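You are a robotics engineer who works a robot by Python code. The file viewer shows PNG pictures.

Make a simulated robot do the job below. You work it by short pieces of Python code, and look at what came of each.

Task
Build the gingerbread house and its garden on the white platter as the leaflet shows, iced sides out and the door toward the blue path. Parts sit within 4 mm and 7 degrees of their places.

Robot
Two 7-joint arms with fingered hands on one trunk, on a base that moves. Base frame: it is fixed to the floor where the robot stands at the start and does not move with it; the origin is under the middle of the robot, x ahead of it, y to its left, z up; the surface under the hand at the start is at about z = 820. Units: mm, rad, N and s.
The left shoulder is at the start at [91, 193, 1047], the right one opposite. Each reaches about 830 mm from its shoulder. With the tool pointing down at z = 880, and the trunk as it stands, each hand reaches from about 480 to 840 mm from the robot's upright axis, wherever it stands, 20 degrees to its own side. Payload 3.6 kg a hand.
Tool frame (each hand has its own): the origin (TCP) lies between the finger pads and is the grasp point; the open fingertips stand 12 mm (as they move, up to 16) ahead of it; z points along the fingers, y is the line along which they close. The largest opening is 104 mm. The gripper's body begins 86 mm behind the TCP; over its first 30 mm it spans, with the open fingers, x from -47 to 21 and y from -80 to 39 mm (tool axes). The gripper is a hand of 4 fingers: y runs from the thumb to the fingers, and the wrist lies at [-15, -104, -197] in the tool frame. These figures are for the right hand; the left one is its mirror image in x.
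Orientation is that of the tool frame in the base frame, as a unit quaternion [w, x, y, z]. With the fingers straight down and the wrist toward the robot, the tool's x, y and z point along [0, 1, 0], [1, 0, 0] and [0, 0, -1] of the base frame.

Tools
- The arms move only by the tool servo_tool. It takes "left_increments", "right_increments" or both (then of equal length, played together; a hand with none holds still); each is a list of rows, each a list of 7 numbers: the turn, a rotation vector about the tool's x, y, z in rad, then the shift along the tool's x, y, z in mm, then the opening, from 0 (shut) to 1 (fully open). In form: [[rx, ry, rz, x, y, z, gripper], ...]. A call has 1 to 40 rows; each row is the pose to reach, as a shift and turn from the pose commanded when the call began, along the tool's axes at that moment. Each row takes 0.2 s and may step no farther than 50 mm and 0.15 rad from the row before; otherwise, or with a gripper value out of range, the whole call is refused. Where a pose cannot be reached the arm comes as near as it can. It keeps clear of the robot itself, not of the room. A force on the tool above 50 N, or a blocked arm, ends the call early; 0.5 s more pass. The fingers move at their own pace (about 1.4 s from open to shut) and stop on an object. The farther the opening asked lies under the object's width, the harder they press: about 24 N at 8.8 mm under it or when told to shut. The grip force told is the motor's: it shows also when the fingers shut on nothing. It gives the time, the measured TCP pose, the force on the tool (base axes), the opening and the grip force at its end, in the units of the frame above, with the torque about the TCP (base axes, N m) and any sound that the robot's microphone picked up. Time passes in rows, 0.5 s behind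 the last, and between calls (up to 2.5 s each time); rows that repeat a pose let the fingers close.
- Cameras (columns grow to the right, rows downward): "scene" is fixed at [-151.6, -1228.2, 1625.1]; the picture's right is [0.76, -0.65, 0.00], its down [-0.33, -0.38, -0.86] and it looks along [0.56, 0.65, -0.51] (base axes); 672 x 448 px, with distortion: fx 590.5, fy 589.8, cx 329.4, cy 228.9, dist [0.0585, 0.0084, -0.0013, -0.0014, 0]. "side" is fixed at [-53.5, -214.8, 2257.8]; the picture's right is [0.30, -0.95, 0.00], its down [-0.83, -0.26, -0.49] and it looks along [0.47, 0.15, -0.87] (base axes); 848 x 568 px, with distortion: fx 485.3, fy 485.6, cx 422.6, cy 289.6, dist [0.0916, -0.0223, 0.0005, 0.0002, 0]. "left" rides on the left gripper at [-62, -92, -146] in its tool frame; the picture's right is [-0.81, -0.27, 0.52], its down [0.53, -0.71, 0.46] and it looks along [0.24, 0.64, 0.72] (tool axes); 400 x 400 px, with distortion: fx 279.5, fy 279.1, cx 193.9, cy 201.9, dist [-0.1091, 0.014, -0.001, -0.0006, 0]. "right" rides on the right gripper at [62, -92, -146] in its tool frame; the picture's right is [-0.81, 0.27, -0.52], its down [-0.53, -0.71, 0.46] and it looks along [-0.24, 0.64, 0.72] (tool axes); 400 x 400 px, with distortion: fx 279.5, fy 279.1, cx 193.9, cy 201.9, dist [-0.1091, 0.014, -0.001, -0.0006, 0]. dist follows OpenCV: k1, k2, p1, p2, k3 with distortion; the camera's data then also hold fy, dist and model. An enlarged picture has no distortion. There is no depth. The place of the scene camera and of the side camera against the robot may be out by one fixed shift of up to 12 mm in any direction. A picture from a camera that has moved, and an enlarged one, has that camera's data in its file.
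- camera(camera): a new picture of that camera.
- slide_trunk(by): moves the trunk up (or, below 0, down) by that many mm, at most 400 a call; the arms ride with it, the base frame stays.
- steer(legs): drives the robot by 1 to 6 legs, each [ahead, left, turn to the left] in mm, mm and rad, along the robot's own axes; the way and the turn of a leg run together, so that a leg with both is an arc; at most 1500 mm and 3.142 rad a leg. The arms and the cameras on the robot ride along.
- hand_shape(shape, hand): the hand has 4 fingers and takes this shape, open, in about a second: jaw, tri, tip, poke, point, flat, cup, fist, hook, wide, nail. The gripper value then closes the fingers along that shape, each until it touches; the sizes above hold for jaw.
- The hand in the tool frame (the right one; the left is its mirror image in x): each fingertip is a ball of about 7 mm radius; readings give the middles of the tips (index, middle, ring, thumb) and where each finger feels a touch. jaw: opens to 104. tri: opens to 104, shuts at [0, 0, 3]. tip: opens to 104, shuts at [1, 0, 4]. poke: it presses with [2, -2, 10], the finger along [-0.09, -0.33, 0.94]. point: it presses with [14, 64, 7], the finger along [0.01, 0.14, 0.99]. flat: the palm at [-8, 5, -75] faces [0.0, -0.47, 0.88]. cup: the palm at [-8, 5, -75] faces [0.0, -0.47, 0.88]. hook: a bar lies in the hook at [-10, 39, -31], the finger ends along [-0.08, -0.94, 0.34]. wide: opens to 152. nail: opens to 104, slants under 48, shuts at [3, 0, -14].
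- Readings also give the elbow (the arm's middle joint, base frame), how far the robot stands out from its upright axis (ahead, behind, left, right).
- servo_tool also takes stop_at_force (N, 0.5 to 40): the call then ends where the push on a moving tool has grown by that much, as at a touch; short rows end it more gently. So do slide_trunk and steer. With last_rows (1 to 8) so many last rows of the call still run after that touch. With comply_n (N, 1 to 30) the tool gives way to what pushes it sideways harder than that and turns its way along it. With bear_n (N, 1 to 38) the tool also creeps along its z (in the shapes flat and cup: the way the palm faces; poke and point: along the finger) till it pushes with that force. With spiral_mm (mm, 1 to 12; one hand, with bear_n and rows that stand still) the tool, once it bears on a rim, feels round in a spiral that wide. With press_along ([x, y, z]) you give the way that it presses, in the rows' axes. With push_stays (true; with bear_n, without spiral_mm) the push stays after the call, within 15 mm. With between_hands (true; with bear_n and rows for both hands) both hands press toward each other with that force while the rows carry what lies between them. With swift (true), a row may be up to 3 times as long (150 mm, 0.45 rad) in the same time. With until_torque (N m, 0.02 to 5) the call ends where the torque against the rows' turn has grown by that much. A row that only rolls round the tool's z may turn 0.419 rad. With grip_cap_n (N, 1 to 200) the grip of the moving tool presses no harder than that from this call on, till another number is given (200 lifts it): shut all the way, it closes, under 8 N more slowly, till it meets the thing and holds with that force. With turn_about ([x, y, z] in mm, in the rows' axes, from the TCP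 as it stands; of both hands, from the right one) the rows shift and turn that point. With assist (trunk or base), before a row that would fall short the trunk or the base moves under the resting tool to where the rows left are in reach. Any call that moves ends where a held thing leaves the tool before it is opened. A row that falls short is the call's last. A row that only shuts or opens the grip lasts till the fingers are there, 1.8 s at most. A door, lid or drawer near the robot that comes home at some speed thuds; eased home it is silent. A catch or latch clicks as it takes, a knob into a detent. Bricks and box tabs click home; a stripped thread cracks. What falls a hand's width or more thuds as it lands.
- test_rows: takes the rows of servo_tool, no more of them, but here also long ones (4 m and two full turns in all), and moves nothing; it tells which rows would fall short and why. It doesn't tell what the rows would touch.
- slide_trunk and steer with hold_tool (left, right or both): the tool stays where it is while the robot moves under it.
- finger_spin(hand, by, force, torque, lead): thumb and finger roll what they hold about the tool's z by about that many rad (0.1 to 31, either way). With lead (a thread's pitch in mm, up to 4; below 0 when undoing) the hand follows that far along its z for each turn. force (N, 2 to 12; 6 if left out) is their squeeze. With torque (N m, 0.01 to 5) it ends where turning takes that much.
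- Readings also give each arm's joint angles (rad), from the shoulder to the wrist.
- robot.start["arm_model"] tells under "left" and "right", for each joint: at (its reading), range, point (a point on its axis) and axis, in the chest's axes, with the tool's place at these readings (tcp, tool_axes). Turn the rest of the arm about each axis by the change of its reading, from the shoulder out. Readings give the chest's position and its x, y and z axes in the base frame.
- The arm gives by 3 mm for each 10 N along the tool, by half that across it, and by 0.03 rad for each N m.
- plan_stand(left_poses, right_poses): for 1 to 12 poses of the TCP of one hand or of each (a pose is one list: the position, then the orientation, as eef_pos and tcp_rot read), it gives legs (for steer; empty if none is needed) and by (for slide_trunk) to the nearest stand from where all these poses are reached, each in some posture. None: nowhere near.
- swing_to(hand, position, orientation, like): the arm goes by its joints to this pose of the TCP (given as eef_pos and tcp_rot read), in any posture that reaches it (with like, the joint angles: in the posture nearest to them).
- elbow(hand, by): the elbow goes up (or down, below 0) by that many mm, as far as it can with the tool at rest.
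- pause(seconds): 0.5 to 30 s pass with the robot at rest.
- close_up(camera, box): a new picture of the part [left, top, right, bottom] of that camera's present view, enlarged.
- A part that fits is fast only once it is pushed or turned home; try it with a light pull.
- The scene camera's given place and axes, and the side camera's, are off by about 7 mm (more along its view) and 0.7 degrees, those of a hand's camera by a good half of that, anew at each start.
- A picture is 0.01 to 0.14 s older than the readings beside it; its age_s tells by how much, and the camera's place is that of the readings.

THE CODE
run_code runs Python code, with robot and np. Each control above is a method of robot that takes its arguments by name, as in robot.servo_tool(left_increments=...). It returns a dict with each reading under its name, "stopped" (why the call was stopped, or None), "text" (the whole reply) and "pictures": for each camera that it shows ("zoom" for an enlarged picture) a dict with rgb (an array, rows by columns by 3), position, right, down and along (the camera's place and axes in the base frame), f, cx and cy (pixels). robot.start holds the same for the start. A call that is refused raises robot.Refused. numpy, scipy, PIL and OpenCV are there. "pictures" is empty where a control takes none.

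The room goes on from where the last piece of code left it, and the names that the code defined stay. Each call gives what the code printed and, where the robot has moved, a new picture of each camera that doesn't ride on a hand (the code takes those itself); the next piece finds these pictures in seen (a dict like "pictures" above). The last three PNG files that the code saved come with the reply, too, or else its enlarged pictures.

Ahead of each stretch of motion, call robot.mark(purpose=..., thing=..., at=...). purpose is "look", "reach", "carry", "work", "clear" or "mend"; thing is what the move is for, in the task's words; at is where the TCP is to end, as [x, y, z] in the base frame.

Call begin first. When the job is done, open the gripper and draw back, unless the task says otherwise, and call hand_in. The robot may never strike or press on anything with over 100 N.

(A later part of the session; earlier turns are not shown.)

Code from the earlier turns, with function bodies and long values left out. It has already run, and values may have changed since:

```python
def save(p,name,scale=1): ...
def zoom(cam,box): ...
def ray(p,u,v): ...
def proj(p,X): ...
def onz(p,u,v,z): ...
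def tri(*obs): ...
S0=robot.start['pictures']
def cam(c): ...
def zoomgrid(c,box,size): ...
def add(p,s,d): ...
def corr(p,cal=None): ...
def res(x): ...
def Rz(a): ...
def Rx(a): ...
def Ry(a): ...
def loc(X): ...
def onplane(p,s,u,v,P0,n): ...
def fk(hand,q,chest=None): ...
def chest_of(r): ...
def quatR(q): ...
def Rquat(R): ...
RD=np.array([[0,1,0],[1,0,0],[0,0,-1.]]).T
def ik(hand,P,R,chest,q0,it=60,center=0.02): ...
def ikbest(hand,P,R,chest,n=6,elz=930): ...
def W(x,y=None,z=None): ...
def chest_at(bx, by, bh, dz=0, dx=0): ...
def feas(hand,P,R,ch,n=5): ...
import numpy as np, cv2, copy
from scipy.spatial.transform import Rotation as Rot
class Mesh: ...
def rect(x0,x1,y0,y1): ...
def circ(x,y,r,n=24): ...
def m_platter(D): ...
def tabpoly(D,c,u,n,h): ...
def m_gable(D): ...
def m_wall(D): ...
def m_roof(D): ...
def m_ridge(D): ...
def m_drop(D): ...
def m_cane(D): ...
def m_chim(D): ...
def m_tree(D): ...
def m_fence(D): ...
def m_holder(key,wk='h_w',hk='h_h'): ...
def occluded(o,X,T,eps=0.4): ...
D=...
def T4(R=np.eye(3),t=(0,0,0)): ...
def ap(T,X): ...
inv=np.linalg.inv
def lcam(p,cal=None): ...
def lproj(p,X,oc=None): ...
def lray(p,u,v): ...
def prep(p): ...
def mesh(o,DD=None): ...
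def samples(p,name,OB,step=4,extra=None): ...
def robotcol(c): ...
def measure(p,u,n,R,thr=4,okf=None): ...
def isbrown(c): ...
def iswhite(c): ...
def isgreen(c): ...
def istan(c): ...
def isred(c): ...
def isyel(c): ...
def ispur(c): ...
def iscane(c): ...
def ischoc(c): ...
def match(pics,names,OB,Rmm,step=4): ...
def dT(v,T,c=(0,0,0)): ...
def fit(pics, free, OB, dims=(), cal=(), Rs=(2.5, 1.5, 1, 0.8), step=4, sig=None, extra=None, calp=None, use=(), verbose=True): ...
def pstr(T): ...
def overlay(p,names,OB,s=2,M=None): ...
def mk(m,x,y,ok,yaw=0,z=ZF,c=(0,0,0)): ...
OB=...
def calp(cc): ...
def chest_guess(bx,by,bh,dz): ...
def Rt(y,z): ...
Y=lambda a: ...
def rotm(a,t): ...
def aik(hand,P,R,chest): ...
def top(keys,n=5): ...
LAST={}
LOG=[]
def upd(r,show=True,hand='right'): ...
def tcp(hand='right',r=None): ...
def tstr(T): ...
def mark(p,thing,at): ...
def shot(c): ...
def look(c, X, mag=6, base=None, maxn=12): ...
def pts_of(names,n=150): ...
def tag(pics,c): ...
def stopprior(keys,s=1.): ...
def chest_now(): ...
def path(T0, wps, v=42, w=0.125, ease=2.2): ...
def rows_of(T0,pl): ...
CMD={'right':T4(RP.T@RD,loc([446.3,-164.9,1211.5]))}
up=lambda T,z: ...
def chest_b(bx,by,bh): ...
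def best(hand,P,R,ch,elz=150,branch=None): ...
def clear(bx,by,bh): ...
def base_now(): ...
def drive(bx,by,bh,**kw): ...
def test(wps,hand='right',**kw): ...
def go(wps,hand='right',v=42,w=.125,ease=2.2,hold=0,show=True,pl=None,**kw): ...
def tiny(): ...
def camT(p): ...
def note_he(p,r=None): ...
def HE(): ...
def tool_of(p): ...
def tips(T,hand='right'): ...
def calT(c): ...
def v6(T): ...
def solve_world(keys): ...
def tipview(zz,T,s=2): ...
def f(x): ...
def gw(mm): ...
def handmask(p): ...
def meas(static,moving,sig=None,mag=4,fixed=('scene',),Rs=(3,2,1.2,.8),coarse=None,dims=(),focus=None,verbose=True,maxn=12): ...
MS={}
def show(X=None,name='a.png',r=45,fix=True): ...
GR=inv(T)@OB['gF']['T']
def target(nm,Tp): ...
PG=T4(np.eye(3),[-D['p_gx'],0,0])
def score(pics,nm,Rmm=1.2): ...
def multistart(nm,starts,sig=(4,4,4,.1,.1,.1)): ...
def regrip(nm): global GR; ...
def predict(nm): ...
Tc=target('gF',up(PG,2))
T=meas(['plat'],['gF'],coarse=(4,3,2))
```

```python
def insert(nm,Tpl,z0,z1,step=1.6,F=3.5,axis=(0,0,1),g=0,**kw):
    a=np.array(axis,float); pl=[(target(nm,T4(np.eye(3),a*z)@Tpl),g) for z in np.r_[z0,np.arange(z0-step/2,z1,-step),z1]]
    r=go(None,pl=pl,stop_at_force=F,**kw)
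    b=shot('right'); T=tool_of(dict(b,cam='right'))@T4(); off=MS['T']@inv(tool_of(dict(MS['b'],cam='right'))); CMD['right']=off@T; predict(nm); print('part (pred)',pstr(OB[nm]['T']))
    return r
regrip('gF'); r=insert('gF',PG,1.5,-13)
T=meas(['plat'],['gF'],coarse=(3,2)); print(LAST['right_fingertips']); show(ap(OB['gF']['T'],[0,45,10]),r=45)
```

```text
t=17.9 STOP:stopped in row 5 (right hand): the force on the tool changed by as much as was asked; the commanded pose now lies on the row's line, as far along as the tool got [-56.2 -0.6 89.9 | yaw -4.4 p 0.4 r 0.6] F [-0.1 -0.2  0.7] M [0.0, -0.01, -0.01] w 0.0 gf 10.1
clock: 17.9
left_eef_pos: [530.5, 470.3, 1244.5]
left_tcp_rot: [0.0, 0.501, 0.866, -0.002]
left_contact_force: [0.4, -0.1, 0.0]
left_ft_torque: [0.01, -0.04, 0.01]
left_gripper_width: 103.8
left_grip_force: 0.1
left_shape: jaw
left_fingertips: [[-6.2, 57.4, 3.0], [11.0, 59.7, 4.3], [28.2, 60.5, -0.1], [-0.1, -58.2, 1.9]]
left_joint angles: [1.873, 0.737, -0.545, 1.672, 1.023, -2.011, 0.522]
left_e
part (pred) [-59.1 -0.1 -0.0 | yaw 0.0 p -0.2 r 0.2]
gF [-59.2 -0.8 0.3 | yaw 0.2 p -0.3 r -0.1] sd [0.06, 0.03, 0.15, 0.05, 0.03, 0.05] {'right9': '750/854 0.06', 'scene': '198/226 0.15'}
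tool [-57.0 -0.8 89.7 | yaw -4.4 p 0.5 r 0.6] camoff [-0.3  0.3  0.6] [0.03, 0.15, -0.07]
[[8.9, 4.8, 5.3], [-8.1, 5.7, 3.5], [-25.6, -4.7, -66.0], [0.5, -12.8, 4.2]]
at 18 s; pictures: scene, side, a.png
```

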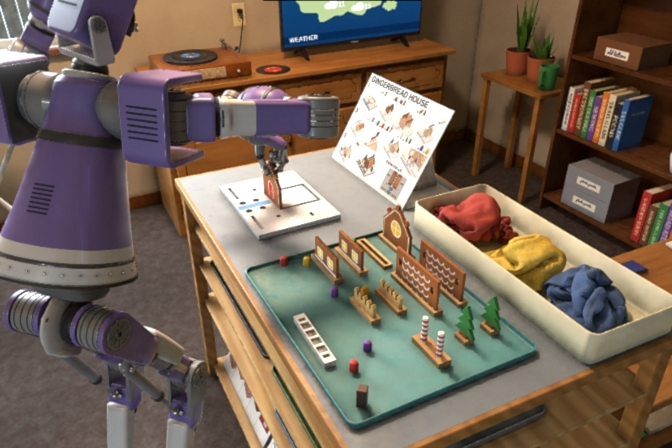

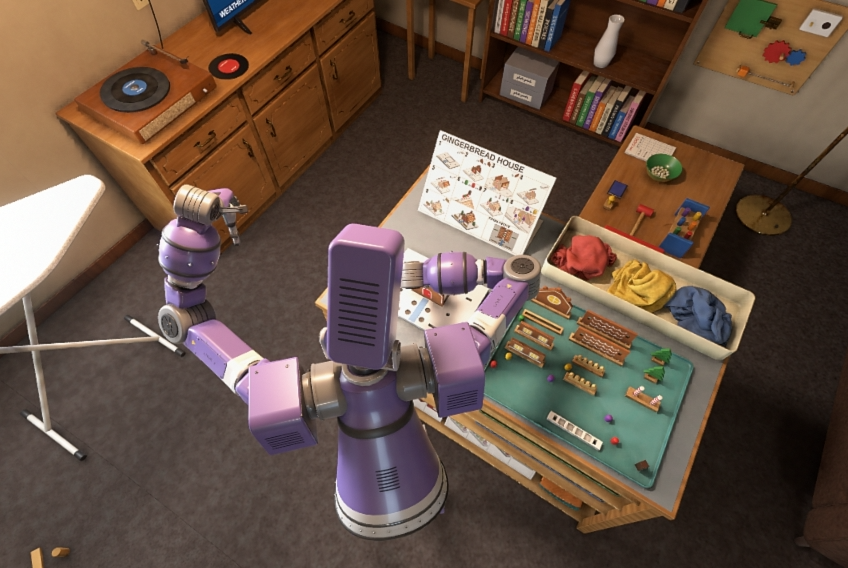

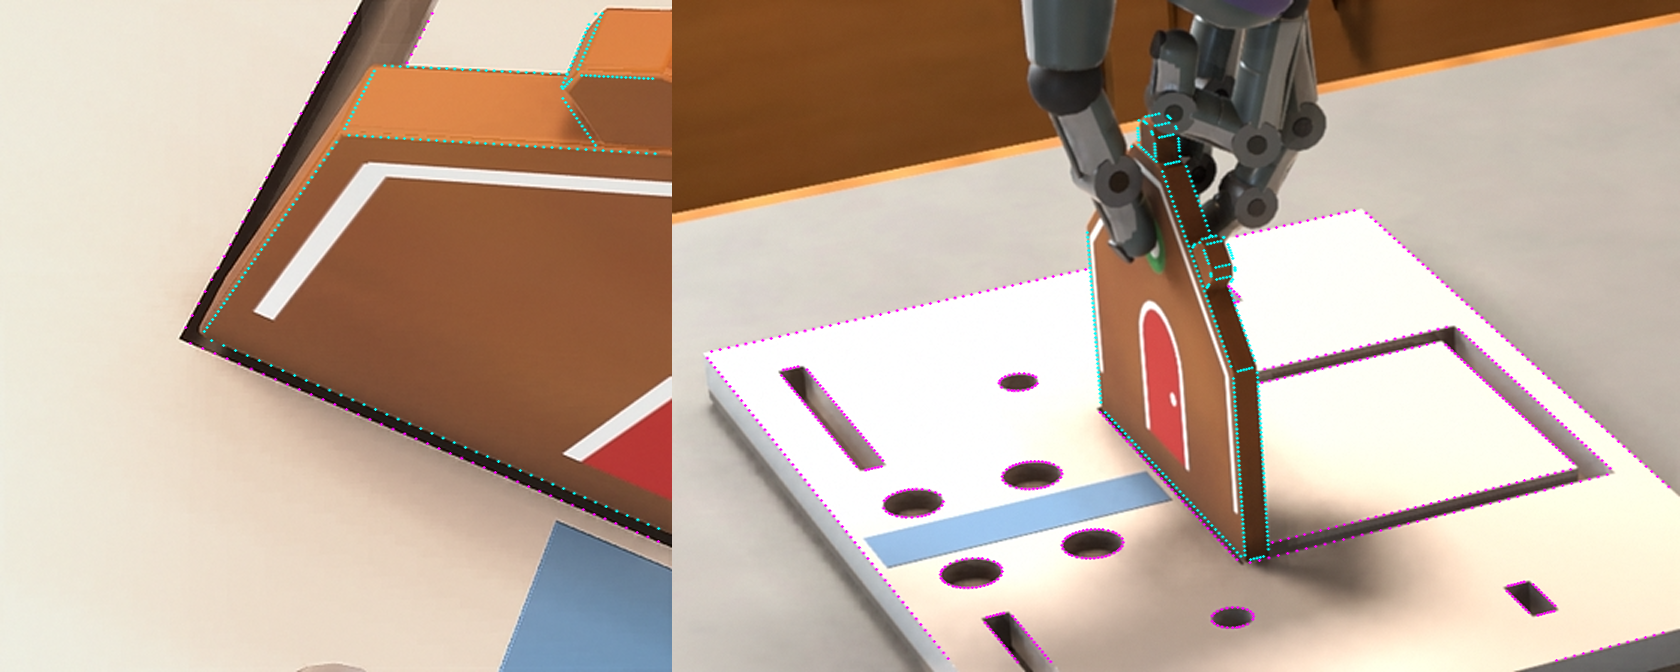

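```python
def go(wps,hand='right',v=42,w=.125,ease=2.2,hold=0,show=True,pl=None,**kw):
    pl=pl or path(CMD[hand],wps,v,w,ease); pl=pl+[pl[-1]]*hold
    for i in range(0,len(pl),40):
        part=pl[i:i+40]; r=robot.servo_tool(**{hand+'_increments':rows_of(CMD[hand],part)},**kw)
        st=r['stopped']
        if st: r['stopped']=st[:110].replace('(right hand): the force on the tool changed by as much as was asked; the commanded pose now lies on the','force')
        upd(r,show,hand); CMD[hand]=part[-1][0]
        if 'sound' in r and r['sound']: print('SOUND',r['sound'])
        if st: CMD[hand]=tcp(hand); break
    return r
regrip('gF'); r=insert('gF',PG,0.8,-13,step=1.3); print([k for k in r if k not in LOG[0]])
T=meas(['plat'],['gF'],coarse=(3,2)); print(LAST['right_fingertips']); tiny()
```

```text
t=19.5 STOP:stopped in row 6 (right hand): the force on the tool changed by as much as was asked; the commanded pose now l [-57.1 0.9 89.2 | yaw -4.4 p 0.9 r 0.9] F [-0.5 -0.6  1.1] M [0.04, -0.0, 0.03] w 0.0 gf 9.8
part (pred) [-60.0 -0.1 -2.6 | yaw 0.2 p 0.1 r 0.1]
['right_touch', "right joints allow a turn about the tool's z of", 'stopped in row 6 (right hand)', 'pictures']
gF [-60.0 0.7 -0.9 | yaw 0.5 p 0.3 r 0.2] sd [0.06, 0.04, 0.15, 0.05, 0.05, 0.06] {'right10': '678/788 0.09', 'scene': '171/199 0.16'}
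tool [-57.0 0.5 88.6 | yaw -4.4 p 0.9 r 0.7] camoff [ 0.3 -1.1 -0.7] [-0.02, 0.06, -0.09]
[[8.9, 4.8, 5.3], [-8.1, 5.7, 3.5], [-25.6, -4.7, -66.0], [0.5, -12.8, 4.2]]
at 20 s; pictures: scene, side, n.png
```

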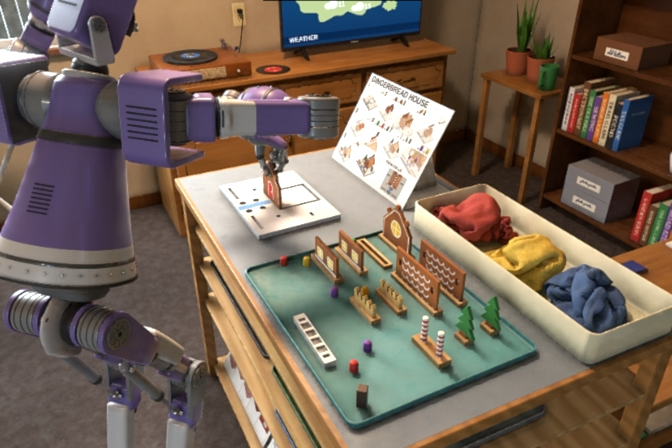

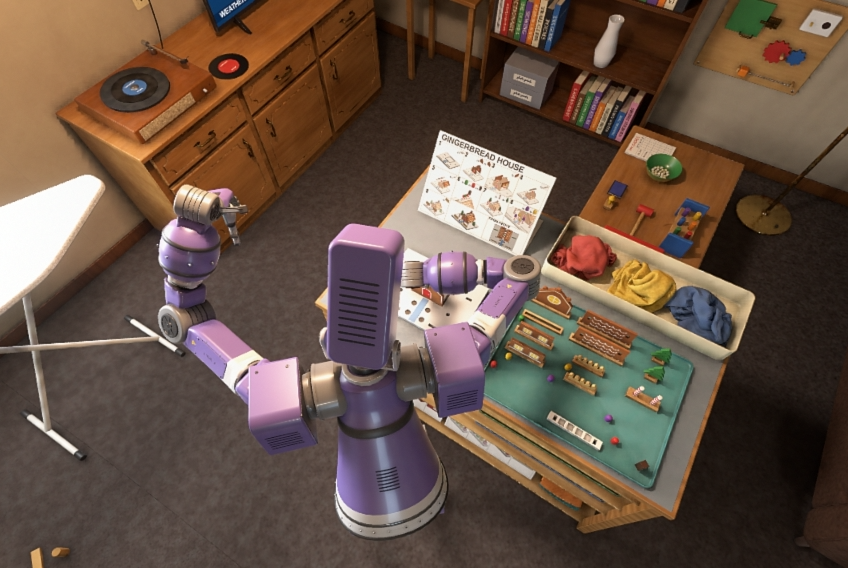

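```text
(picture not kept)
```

```python
def peek(c,X,r,s=1.4):
    b=MS['b'] if c=='right' else S0[c]; u=lproj(b,X)[0]; h,w=b['rgb'].shape[:2]; rx=r*w/h
    u=np.clip(u,[rx,r],[w-rx,h-r]); z=zoom(c,[int(u[0]-rx),int(u[1]-r),int(u[0]+rx),int(u[1]+r)]); k=560/z['rgb'].shape[0]
    return cv2.resize(z['rgb'],None,fx=k,fy=k,interpolation=cv2.INTER_CUBIC)[:560]
save(np.hstack([peek('right',[-60,55,0],22),peek('right',[-62,-50,0],22),peek('scene',[-60,-50,5],14)[:,140:700]]),'a.png')
print(LAST["right joints allow a turn about the tool's z of"],LAST['right_touch'])
```

```text
[4.538, -1.571] [[9.2, 0.1, 5.1], [-10.1, 0.6, 3.1], None, [1.3, -7.9, 3.3]]
at 20 s; pictures: a.png
```

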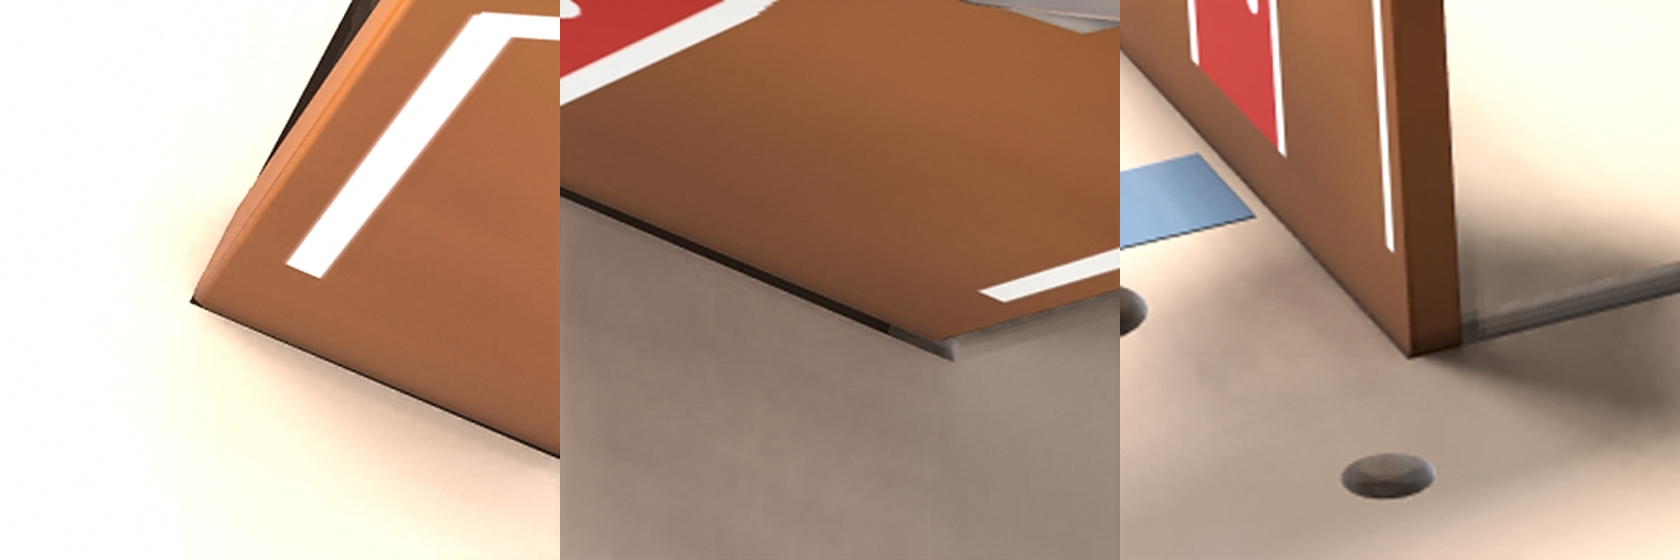

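```python
regrip('gF'); r=insert('gF',T4(np.eye(3),[-.1,0,0])@PG,-.3,-13,step=1.5,F=4.5)
T=meas(['plat'],['gF'],coarse=(3,2)); print(LAST['right_fingertips']); tiny()
```

```text
t=22.5 STOP:stopped in row 10 (right hand): the force on the tool changed by as much as was asked; the commanded pose now  [-57.4 -0.9 78.4 | yaw -5.0 p 0.4 r 0.7] F [0.3 0.1 0.6] M [0.02, 0.0, 0.05] w 0.0 gf 9.7
part (pred) [-60.8 -0.6 -11.3 | yaw -0.0 p -0.1 r 0.1]
gF [-60.5 1.4 -11.5 | yaw 0.3 p -0.0 r 0.9] sd [0.07, 0.07, 0.17, 0.09, 0.1, 0.08] {'right11': '536/634 0.07', 'scene': '152/181 0.19'}
tool [-57.7 -0.3 78.0 | yaw -4.9 p 0.5 r 0.6] camoff [-0.3 -1.2 -0.2] [0.06, 0.13, -0.13]
[[8.9, 4.8, 5.3], [-8.1, 5.7, 3.5], [-25.6, -4.7, -66.0], [0.6, -13.1, 1.9]]
at 23 s; pictures: scene, side, n.png
```

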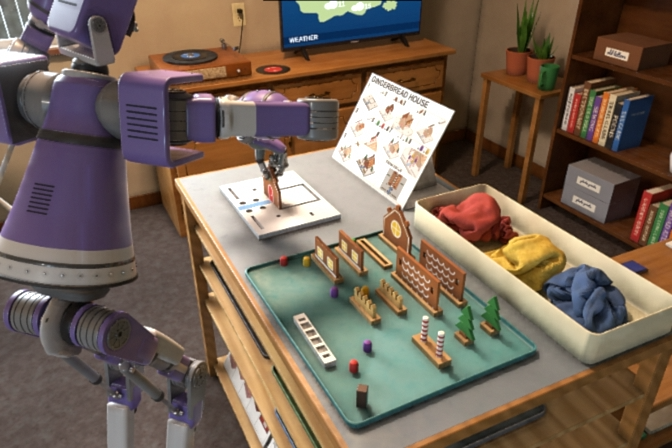

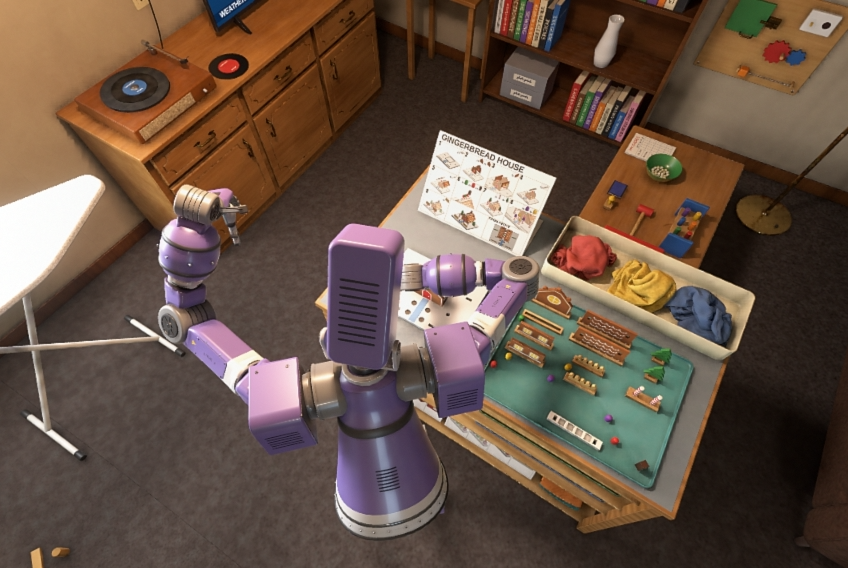

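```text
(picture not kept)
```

```python
def grasp_T(nm,z,y=0,dy=3.6,yaw=0): return OB[nm]['T']@T4(Rz(np.radians(yaw))@RD,[0,y,z])@T4(np.eye(3),[0,dy,0])
def release(thing,upz=55,w=26,axis=(0,0,1)):
    T=CMD['right']; mark('clear',thing,T[:3,3]+np.array(axis)*upz); return go([(T,gw(w))])
T=MS['T']; release('front gable with the door')
Tg=grasp_T('gB',88); mark('reach','back gable',Tg[:3,3])
go([(up(T,30),gw(26)),(up(T,75),gw(26)),(T4(Tg[:3,:3],Tg[:3,3]+[-15,50,85]),gw(26)),(up(Tg,52),gw(26))])
T=meas(['w2','hw2','hgF','gr','hgB','gB'],[])
F=look('scene',pts_of(['gF']),base=S0['scene'],maxn=1)+look('side',pts_of(['gF']),base=S0['side'],maxn=1); fit(F,{'gF':[2,2,2,.03,.03,.03]},OB,Rs=(2,1.2,.8)); fit(F,{'plat':[2,2,0,0,0,.03]},OB,Rs=(1.2,.8)); tiny()
```

```text
t=24.3  [-57.4 -0.9 78.1 | yaw -5.0 p 0.4 r 0.7] F [0.2 0.7 0.1] M [0.0, -0.01, 0.0] w 25.8 gf 0.0
t=27.3  [125.0 -364.9 123.6 | yaw -0.0 p 0.2 r 0.1] F [-0.  -0.7 -0.1] M [-0.03, 0.03, 0.02] w 25.8 gf 0.0
tool [125.5 -365.0 124.7 | yaw -0.0 p 0.3 r 0.2] camoff [ 0.8 -0.6  0.1] [-0.05, -0.16, 0.02]
gF [-60.2 -0.6 -11.1 | yaw -0.2 p -0.0 r -0.1] sd [0.16, 0.15, 0.38, 0.19, 0.2, 0.14] {'scene': '107/265 0.13', 'side': '236/240 0.16'}
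plat [-0.0 -0.0 0.0 | yaw -0.0 p 0.0 r 0.0] sd [0.04, 0.05, 0.03] {'scene': '645/695 0.12', 'side': '644/901 0.05'}
at 27 s; pictures: scene, side, n.png
```

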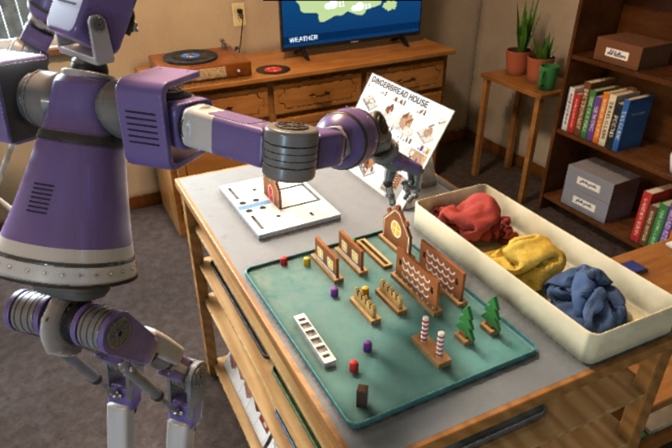

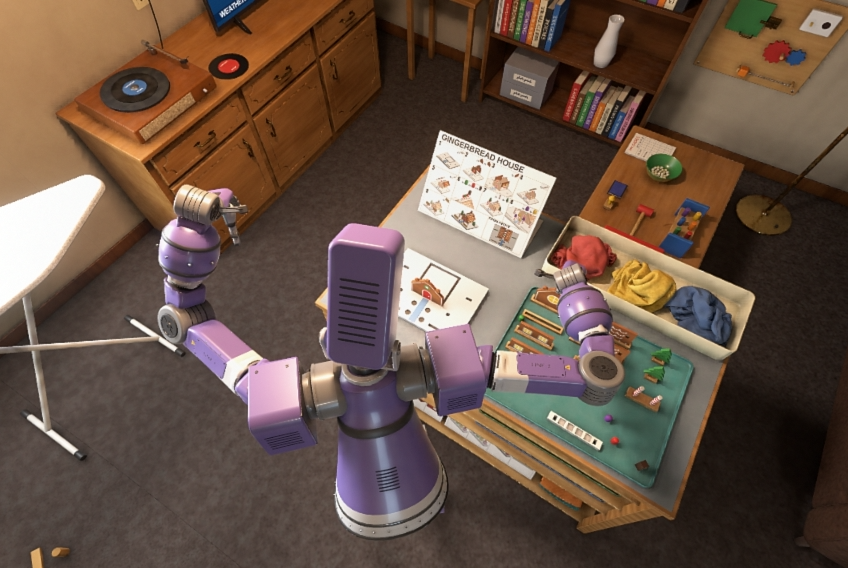

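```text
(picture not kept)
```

```python
for a,b in (((440,130),(370,70)),((556,177),(453,109)),((418,209),(331,156)),((521,257),(399,207)),((547,262),(415,202))):
    print(loc(tri((corr(S0['side']),*a),(corr(S0['scene']),*b))[0]))
go([(up(Tg,33),gw(26)),(Tg,gw(24))],v=25)
r=go([(Tg,0)],grip_cap_n=10); print(LAST['right_fingertips'],LAST['right_touch'])
T=meas(['w2','hw2','hgF','gr','hgB'],['gB'],coarse=(4,3)); regrip('gB')
PB=T4(Rz(np.pi),[D['p_gx'],0,0]); Th=target('gB',up(PB,9))
wpsB=[(up(T,22),0),(T4(Rz(.35)@T[:3,:3],T[:3,3]+[-8,40,55]),0),(T4(Y(90),[85,-190,140]),0),(T4(Y(165),Th[:3,3]+[3,-35,30]),0),(Th,0)]
print(test(wpsB)); tiny()
```

```text
[382.8 217.5 258.7]
[ 395.9 -194.3  252.4]
[244.6 222.7  -9.2]
[ 242.4 -196.4   -2.2]
[ 228.6 -286.1   57.9]
t=28.5  [128.7 -361.0 70.9 | yaw -0.2 p -0.2 r -0.1] F [-0.5  1.   0.3] M [-0.02, 0.01, 0.0] w 23.9 gf 0.1
t=30.0  [128.6 -361.1 70.9 | yaw -0.2 p -0.3 r -0.1] F [ 0.1  0.2 -0.3] M [0.0, 0.0, -0.01] w 3.7 gf 10.4
[[8.7, 7.9, 4.7], [-9.0, 7.7, 4.4], [-24.7, -7.0, -57.9], [0.7, -9.9, 3.1]] [[8.7, 3.9, 3.8], [-9.3, 2.6, 3.1], None, [0.1, -4.9, 3.4]]
gB [125.9 -362.5 -15.7 | yaw -0.9 p -1.3 r -0.4] sd [0.12, 0.06, 0.21, 0.08, 0.17, 0.12] {'right13': '286/626 0.27', 'scene': '136/210 0.36'}
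tool [128.0 -360.5 71.9 | yaw -0.2 p -0.3 r -0.3] camoff [-0.2 -1.3 -0.5] [-0.08, 0.04, 0.02]
right hand would fall short: row 22, 23, 24, 25, 26, 27 (row 22: joint 2, 5 at its end (1 is at the shoulder); short by 13.0 mm and 0.105 rad; another posture of the arm reaches the last pose; with assist the robot looks for a place from which the rows are in reach)
at 30 s; pictures: scene, side, n.png
```

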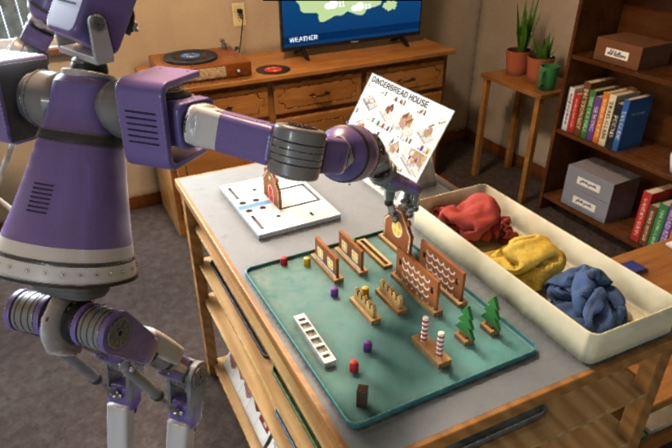

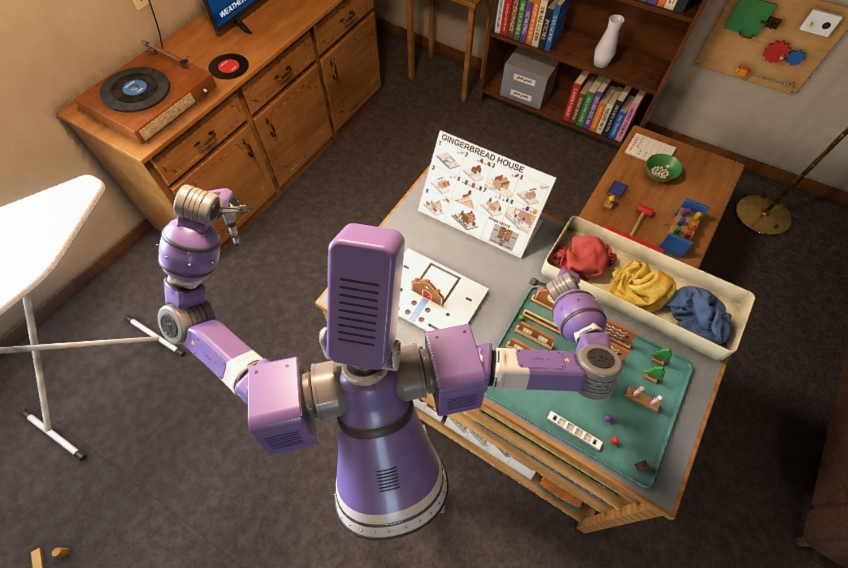

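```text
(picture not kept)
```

```python
multistart('gB',[OB['hgB']['T']@T4(Ry(np.radians(a))) for a in(0,1.5,3)]); regrip('gB'); Th=target('gB',up(PB,9))
wpsB=[(up(T,22),0),(T4(Rz(-.3)@T[:3,:3],T[:3,3]+[-8,40,55]),0),(T4(Y(-90),[85,-190,140]),0),(T4(Y(-165),Th[:3,3]+[3,-35,30]),0),(Th,0)]
print(test(wpsB+[(target('gB',up(PB,-12)),0)])); tiny()
def track(pl,q0,ch,hand='right'):
    # my own following of a path: nearest posture, drifting toward more margin
    q=np.array(q0); out=[]
    for T,g in pl:
        o=aik(hand,T[:3,3],T[:3,:3],ch)
        if o is None: out.append(None); continue
        Q,mg,El=o; c=np.linalg.norm(Q-q,axis=1)**2*3-np.minimum(mg,.4)*3; i=c.argmin(); q=Q[i]; out.append((q,mg[i],El[i]))
    return out
o=track(path(CMD['right'],wpsB),LAST['right_joint angles'],chest_now())
for a in o[::4]+o[-1:]: print(a[0].round(2).tolist(),round(a[1],2),a[2])
```

```text
[0.66, 0.41, 0.22]
gB [123.2 -362.2 -14.5 | yaw -0.2 p 3.4 r -0.1] sd [0.06, 0.04, 0.13, 0.06, 0.09, 0.07] {'right13': '480/561 0.06', 'scene': '190/209 0.07'}
every row is in reach
[1.98, 1.95, -1.86, 1.85, -2.19, 0.83, -2.19] 0.62 [-211.9 -522.1  366.1]
[1.78, 1.76, -1.55, 2.0, -2.27, 1.36, -1.55] 0.51 [-162.3 -490.7  380.6]
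[2.33, 1.47, -2.07, 1.92, -2.13, 1.79, -0.98] 0.22 [-100.4 -426.9  379.7]
[2.43, 1.15, -2.26, 1.69, -1.7, 1.85, -0.45] 0.16 [ -61.4 -345.2  419.7]
[2.38, 0.88, -2.35, 1.36, -1.26, 1.82, -0.08] 0.18 [ -47.8 -265.7  436. ]
[2.25, 0.71, -2.33, 1.03, -0.9, 1.83, 0.25] 0.18 [ -46.2 -208.3  420.5]
[2.09, 0.57, -2.28, 0.69, -0.61, 1.81, 0.6] 0.19 [ -51.3 -162.7  384.1]
[1.99, 0.49, -2.26, 0.49, -0.52, 1.84, 0.65] 0.04 [ -58.7 -139.7  355.5]
at 30 s; pictures: scene, side, n.png
```

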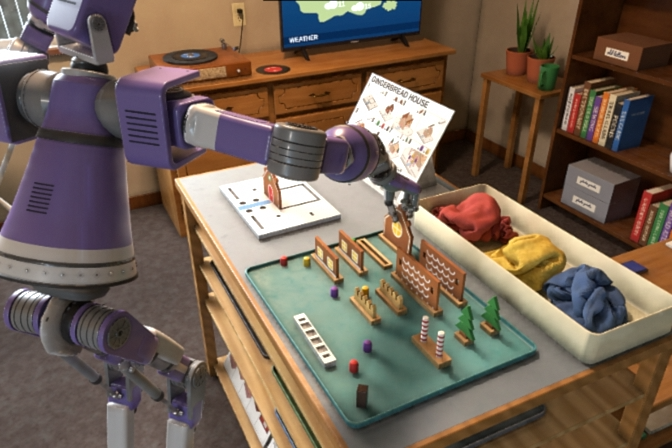

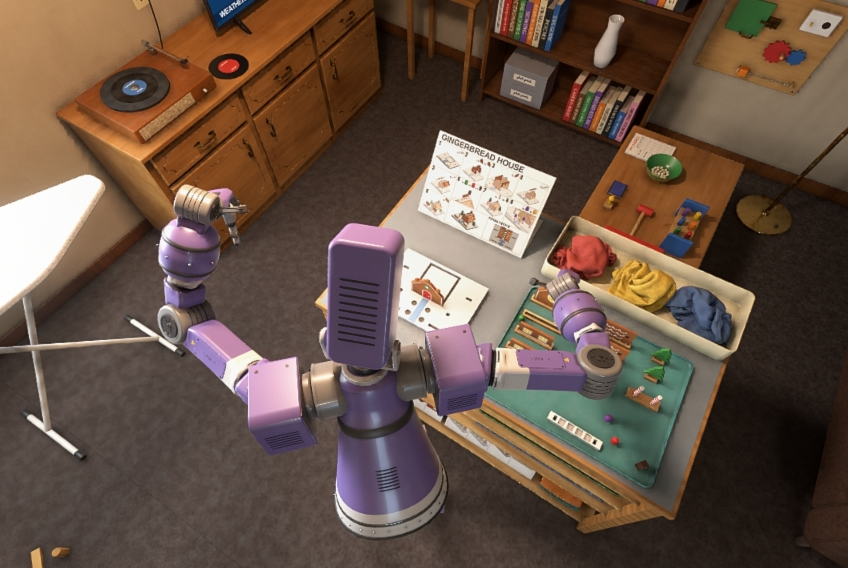

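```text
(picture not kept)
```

```python
mark('carry','back gable',target('gB',up(PB,-12))[:3,3])
GR0=GR.copy(); GR=T4(Rx(np.radians(1.5)))@GR0; print(pstr(T@GR0),pstr(T@GR))
if abs(Rot.from_matrix((T@GR)[:3,:3]).as_euler('ZYX')[1])>np.radians(3.4): GR=T4(Rx(np.radians(-1.5)))@GR0
Th=target('gB',up(PB,8))
go([(up(T,22),0),(T4(Rz(-.3)@T[:3,:3],T[:3,3]+[-8,40,55]),0),(T4(Y(-90),[85,-190,140]),0),(T4(Y(-165),Th[:3,3]+[3,-35,30]),0),(Th,0)])
print(LAST['right_fingertips'],LAST['right_joint angles'])
def settle(nm,static,yaws=(0,-4,4),pits=(0,-2.5,2.5),good=.55,**kw):
    predict(nm); T=meas(static,[nm],coarse=(4,3,2),verbose=False,**kw); s=score(MS['H']+MS['F'],nm)
    if s<good:
        t=np.array(LAST['right_fingertips'])
        multistart(nm,[T@T4(Rz(np.radians(a))@Rx(np.radians(b)))@GR for a in yaws for b in pits][1:]+[OB[nm]['T']]); s=score(MS['H']+MS['F'],nm)
    print(nm,pstr(OB[nm]['T']),'score %.2f'%s,'tool',tstr(T),'slip',pstr(inv(GR)@inv(T)@OB[nm]['T'])); regrip(nm); return T
T=settle('gB',['plat','gF']); show()
```

```text
[123.2 -362.2 -14.5 | yaw -0.2 p 3.4 r -0.1] [120.9 -362.2 -14.3 | yaw -0.2 p 4.9 r -0.1]
t=35.9  [60.2 0.4 97.3 | yaw 179.8 p -2.4 r -0.4] F [-0.5  0.6 -1. ] M [-0.01, 0.01, -0.02] w 3.5 gf 9.7
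[[8.6, 8.2, 3.6], [-9.0, 7.7, 4.4], [-25.3, -3.8, -66.7], [1.3, -9.8, 3.3]] [1.943, 0.585, -1.894, 0.616, -0.824, 1.838, 0.771]
[0.51, 0.51, 0.51, 0.51, 0.51, 0.31, 0.31, 0.27, 0.12]
gB [61.4 -0.4 10.1 | yaw 178.0 p 0.2 r 0.6] sd [0.06, 0.04, 0.09, 0.06, 0.04, 0.06] {'right14': '632/876 0.09', 'scene': '223/237 0.14'}
gB [61.4 -0.4 10.1 | yaw 178.0 p 0.2 r 0.6] score 0.51 tool [60.9 0.0 96.7 | yaw 179.8 p -2.6 r -0.6] slip [-1.6 2.6 -0.1 | yaw -1.7 p 0.6 r 1.0]
at 36 s; pictures: scene, side, a.png
```

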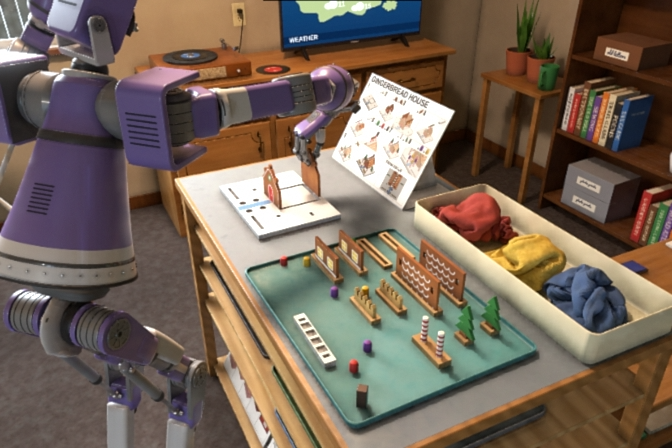

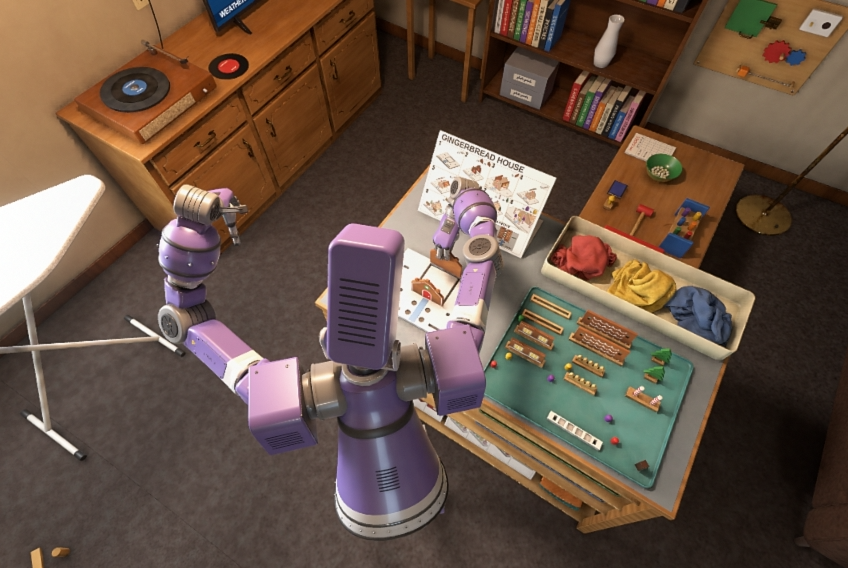

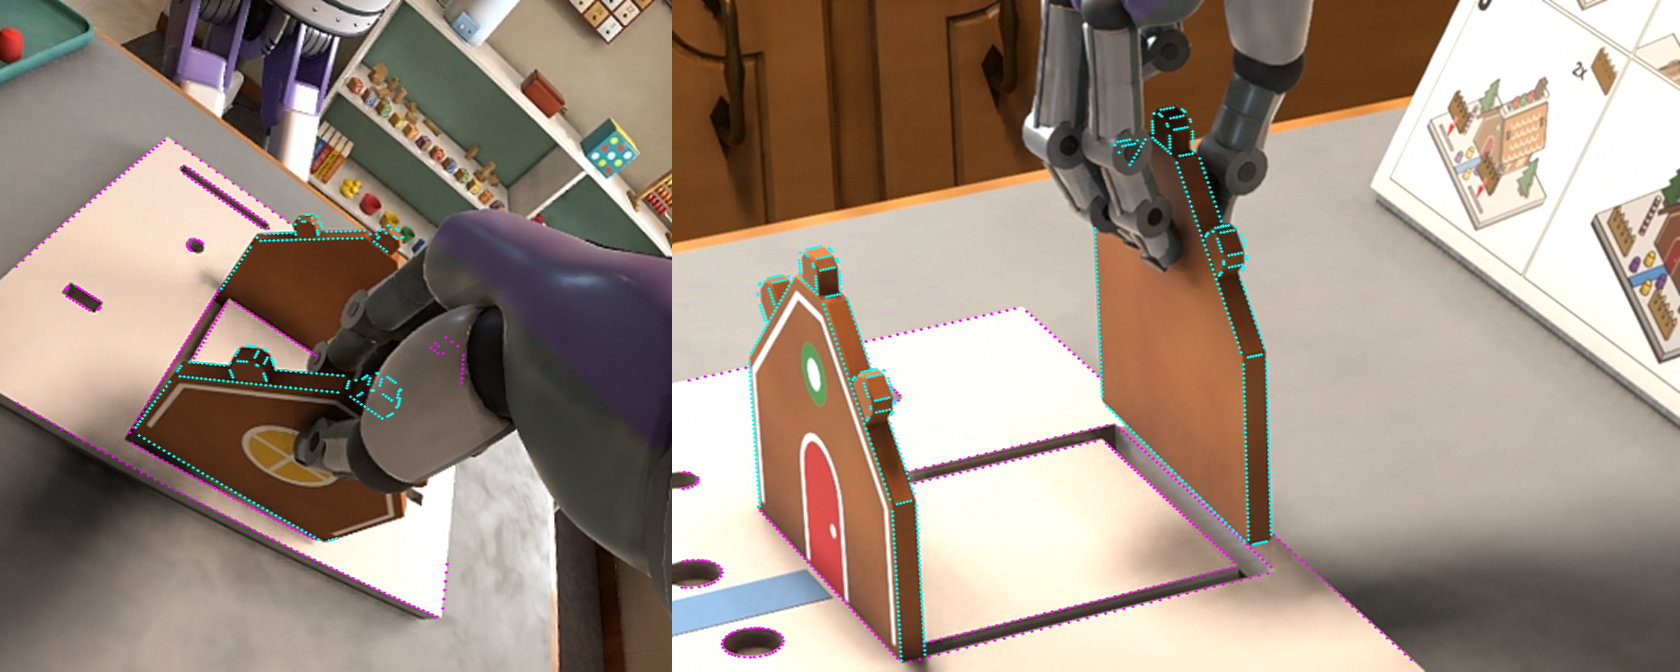

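```python
def tp(Tpl,z,al=0,z_a=-3,z_b=-8): return Tpl@T4(Rx(np.radians(al)*np.clip((z-z_b)/(z_a-z_b),0,1)),[0,0,z])
def insert(nm,Tpl,z0,z1,step=1.6,F=4,al=0,g=0,za=-3,zb=-8,**kw):
    pl=[(target(nm,tp(Tpl,z,al,za,zb)),g) for z in np.r_[z0,np.arange(z0-step/2,z1,-step),z1]]
    r=go(None,pl=pl,stop_at_force=F,**kw)
    CMD['right']=MS['T']@inv(tool_of(dict(MS['b'],cam='right')))@tool_of(shot('right')); predict(nm); print('  part (pred)',pstr(OB[nm]['T']))
    return r
go([(target('gB',tp(PB,4.5,2.5)),0)],v=10,w=.05)
T=settle('gB',['plat','gF'],good=.4)
r=insert('gB',PB,OB['gB']['T'][2,3],-14,al=2.5)
T=settle('gB',['plat','gF'],good=.4); tiny()
```

```text
t=36.5  [59.6 2.2 92.3 | yaw -178.0 p -2.5 r 1.5] F [ 0.9 -0.1  0.4] M [0.0, -0.01, 0.0] w 3.6 gf 10.4
gB [61.8 -1.3 5.4 | yaw 179.2 p 0.2 r 2.5] score 0.58 tool [61.3 2.0 92.2 | yaw -178.2 p -2.5 r 1.3] slip [0.3 0.1 -0.2 | yaw -1.0 p -0.2 r 0.1]
t=38.5 STOP:stopped in row 7 (right hand): the force on the tool changed by as much as was asked; the commanded pose now l [58.5 2.7 87.7 | yaw -177.4 p -2.5 r 1.5] F [ 0.3 -0.2  0. ] M [0.02, -0.03, 0.02] w 3.5 gf 9.9
  part (pred) [60.2 0.1 -1.4 | yaw 179.7 p 0.2 r 2.5]
gB [60.6 4.4 -0.2 | yaw 179.8 p 0.2 r -0.5] score 0.55 tool [59.9 3.2 86.4 | yaw -177.5 p -2.6 r 1.4] slip [-0.3 -4.6 0.4 | yaw -0.0 p -0.0 r -3.1]
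at 38 s; pictures: scene, side, n.png
```

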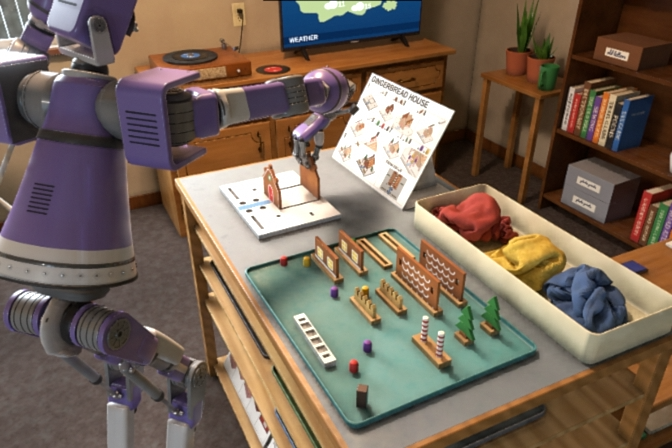

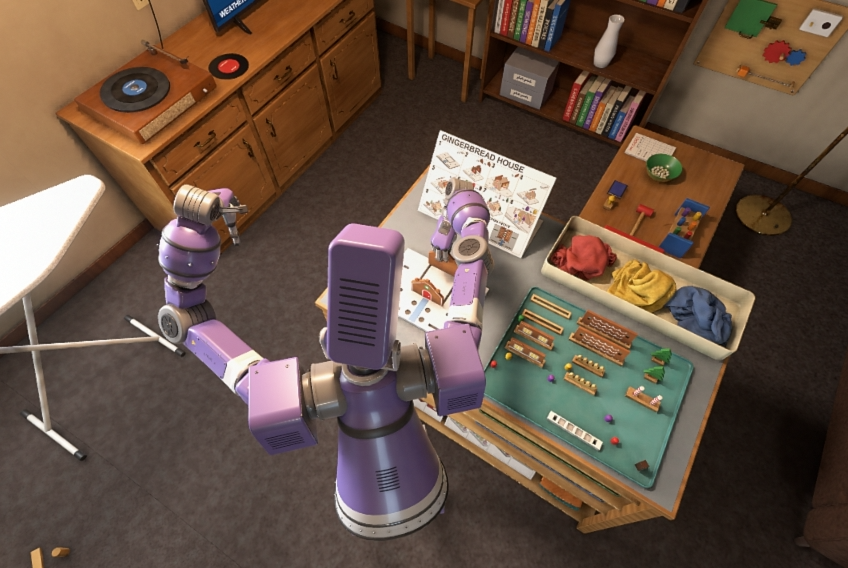

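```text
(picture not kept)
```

```python
def err(nm,Tpl):
    e=inv(Tpl)@OB[nm]['T']; y,p,r=Rot.from_matrix(e[:3,:3]).as_euler('ZYX',degrees=True); return e[:3,3],y,p,r
go(None,pl=[(up(CMD['right'],1.5),0),(target('gB',tp(PB,2.2)),0),(target('gB',tp(PB,1.5)),0)])
T=settle('gB',['plat','gF'],good=.4)
r=insert('gB',PB,OB['gB']['T'][2,3],-14,step=1.4)
T=settle('gB',['plat','gF'],good=.4); tiny()
```

```text
t=39.4  [55.8 -0.0 87.5 | yaw -177.2 p -2.9 r 2.2] F [ 1.1 -0.   0.4] M [0.05, -0.03, 0.0] w 3.5 gf 10.1
gB [59.2 -0.8 1.2 | yaw -179.5 p 0.0 r 1.0] score 0.49 tool [58.6 0.3 87.8 | yaw -177.2 p -3.0 r 2.2] slip [-0.4 1.1 0.0 | yaw 0.3 p 0.2 r 0.7]
t=41.0 STOP:stopped in row 5 (right hand): the force on the tool changed by as much as was asked; the commanded pose now l [57.8 -1.2 86.2 | yaw -177.6 p -2.8 r 0.9] F [0.1 0.2 0.9] M [0.03, 0.02, -0.03] w 3.6 gf 9.5
  part (pred) [59.6 -1.2 2.2 | yaw 179.9 p 0.1 r -0.2]
gB [60.7 -1.1 0.0 | yaw -179.8 p 0.4 r 0.6] score 0.52 tool [59.6 -0.9 86.7 | yaw -177.7 p -2.9 r 0.9] slip [-0.5 0.9 -0.2 | yaw 0.2 p 0.4 r 0.9]
at 41 s; pictures: scene, side, n.png
```

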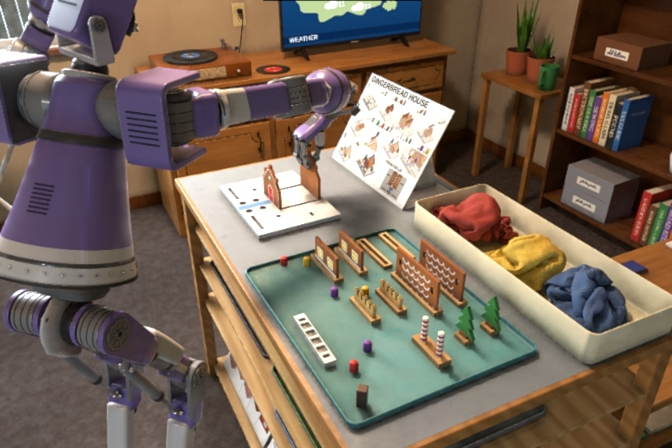

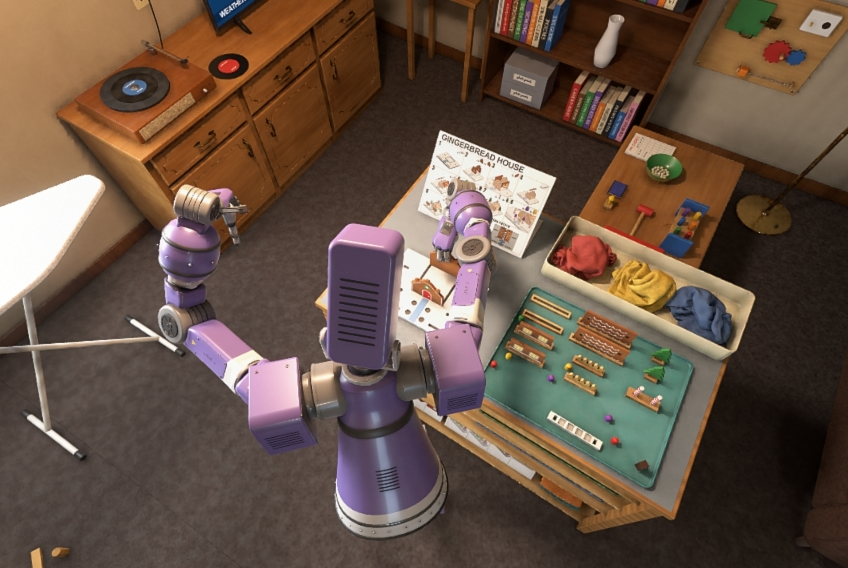

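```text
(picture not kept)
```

```python
r=insert('gB',PB,0.7,-14,step=1.3,F=4.5)
T=settle('gB',['plat','gF'],good=.4); tiny()
```

```text
t=42.5 STOP:stopped in row 5 (right hand): the force on the tool changed by as much as was asked; the commanded pose now l [56.1 -1.6 87.3 | yaw -177.7 p -3.4 r 0.7] F [-0.2 -0.6  1. ] M [-0.0, -0.04, 0.02] w 1.8 gf 9.9
  part (pred) [59.3 -0.1 -0.4 | yaw -179.8 p 0.0 r 0.4]
[0.44, 0.4, 0.4, 0.4, 0.4, 0.4, 0.4, 0.39, 0.29]
gB [60.9 -1.2 0.4 | yaw -179.8 p 1.1 r 0.5] sd [0.07, 0.04, 0.12, 0.05, 0.05, 0.06] {'right19': '657/866 0.08', 'scene': '167/232 0.58'}
gB [60.9 -1.2 0.4 | yaw -179.8 p 1.1 r 0.5] score 0.44 tool [58.3 -1.0 87.0 | yaw -177.7 p -3.3 r 0.6] slip [-2.1 0.5 0.1 | yaw 0.1 p 1.1 r 0.2]
at 43 s; pictures: scene, side, n.png
```

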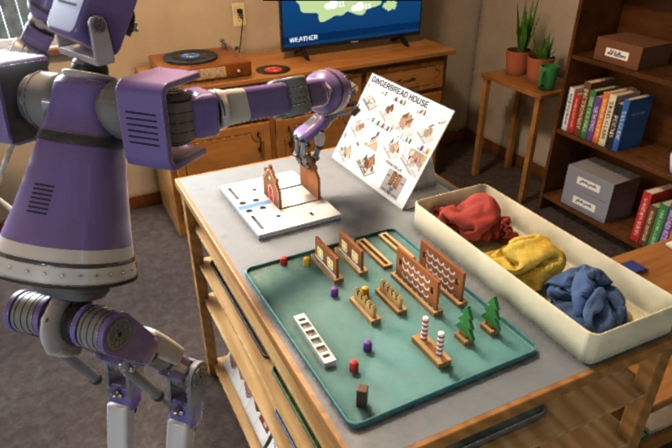

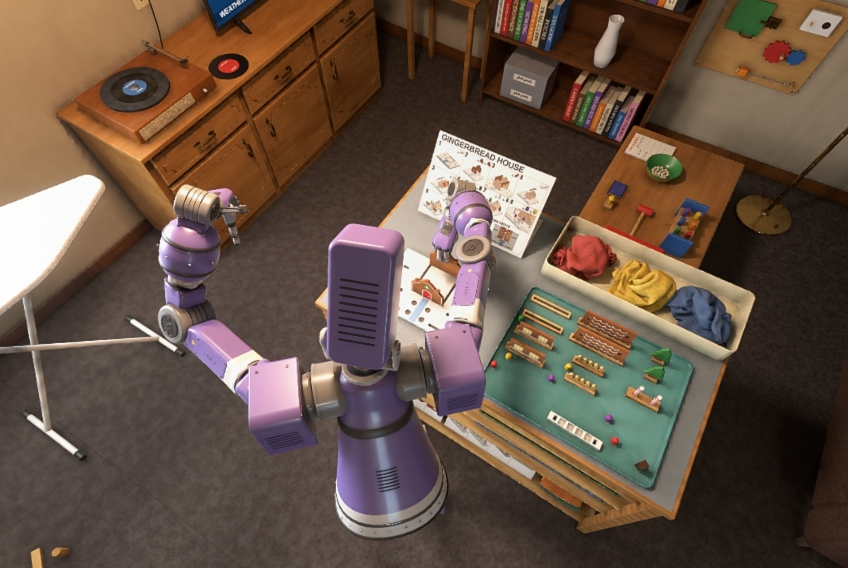

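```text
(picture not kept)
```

```python
def aligned(nm,Tpl,half,tx=.3,ty=.55,clear=1.2):
    t,y,p,r=err(nm,Tpl); lowz=t[2]-half*abs(np.sin(np.radians(r)))
    ex_=abs(t[0]+t[2]*np.sin(np.radians(0)))+half*abs(np.sin(np.radians(y)))
    return ex_<tx+.25 and abs(t[1])<ty and abs(p)<1.2 and abs(r)<.8
def align(nm,Tpl,static,half,z=2.2,n=3,tx=.3,ty=.55,good=.4,**kw):
    for i in range(n):
        if aligned(nm,Tpl,half,tx,ty): return True
        go(None,pl=[(target(nm,tp(Tpl,z)),0)],show=False); settle(nm,static,good=good,**kw)
    return aligned(nm,Tpl,half,tx,ty)
go(None,pl=[(up(CMD['right'],3),0)]*2,grip_cap_n=18); print(LAST['right_fingertips'])
T=settle('gB',['plat','gF'],good=.45)
print(align('gB',PB,['plat','gF'],59,n=2)); show(ap(OB['gB']['T'],[0,45,5]),r=35)
```

```text
t=43.2  [55.9 -0.7 89.0 | yaw -177.7 p -3.4 r 0.7] F [ 0.   0.8 -0.9] M [0.01, -0.01, -0.02] w 2.3 gf 17.9
[[8.6, 8.2, 3.6], [-8.2, 8.1, 4.4], [-25.3, -4.5, -64.3], [1.6, -8.5, 2.3]]
gB [56.1 -3.0 1.5 | yaw -178.4 p -1.1 r 2.3] score 0.46 tool [57.6 -0.4 88.5 | yaw -177.7 p -3.3 r 0.7] slip [4.0 2.2 -0.3 | yaw 1.4 p -2.2 r 1.7]
gB [61.2 1.0 2.5 | yaw 179.1 p 0.0 r -0.6] score 0.49 tool [61.1 -1.3 89.5 | yaw -179.2 p -2.2 r -2.0] slip [-0.0 -0.6 0.1 | yaw -0.9 p -0.0 r -0.2]
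gB [59.1 -0.1 2.3 | yaw 179.8 p -0.4 r -0.1] score 0.45 tool [59.4 -1.5 89.2 | yaw -178.5 p -2.5 r -1.5] slip [-0.0 0.1 0.1 | yaw -0.0 p -0.0 r 0.0]
False
at 44 s; pictures: scene, side, a.png
```

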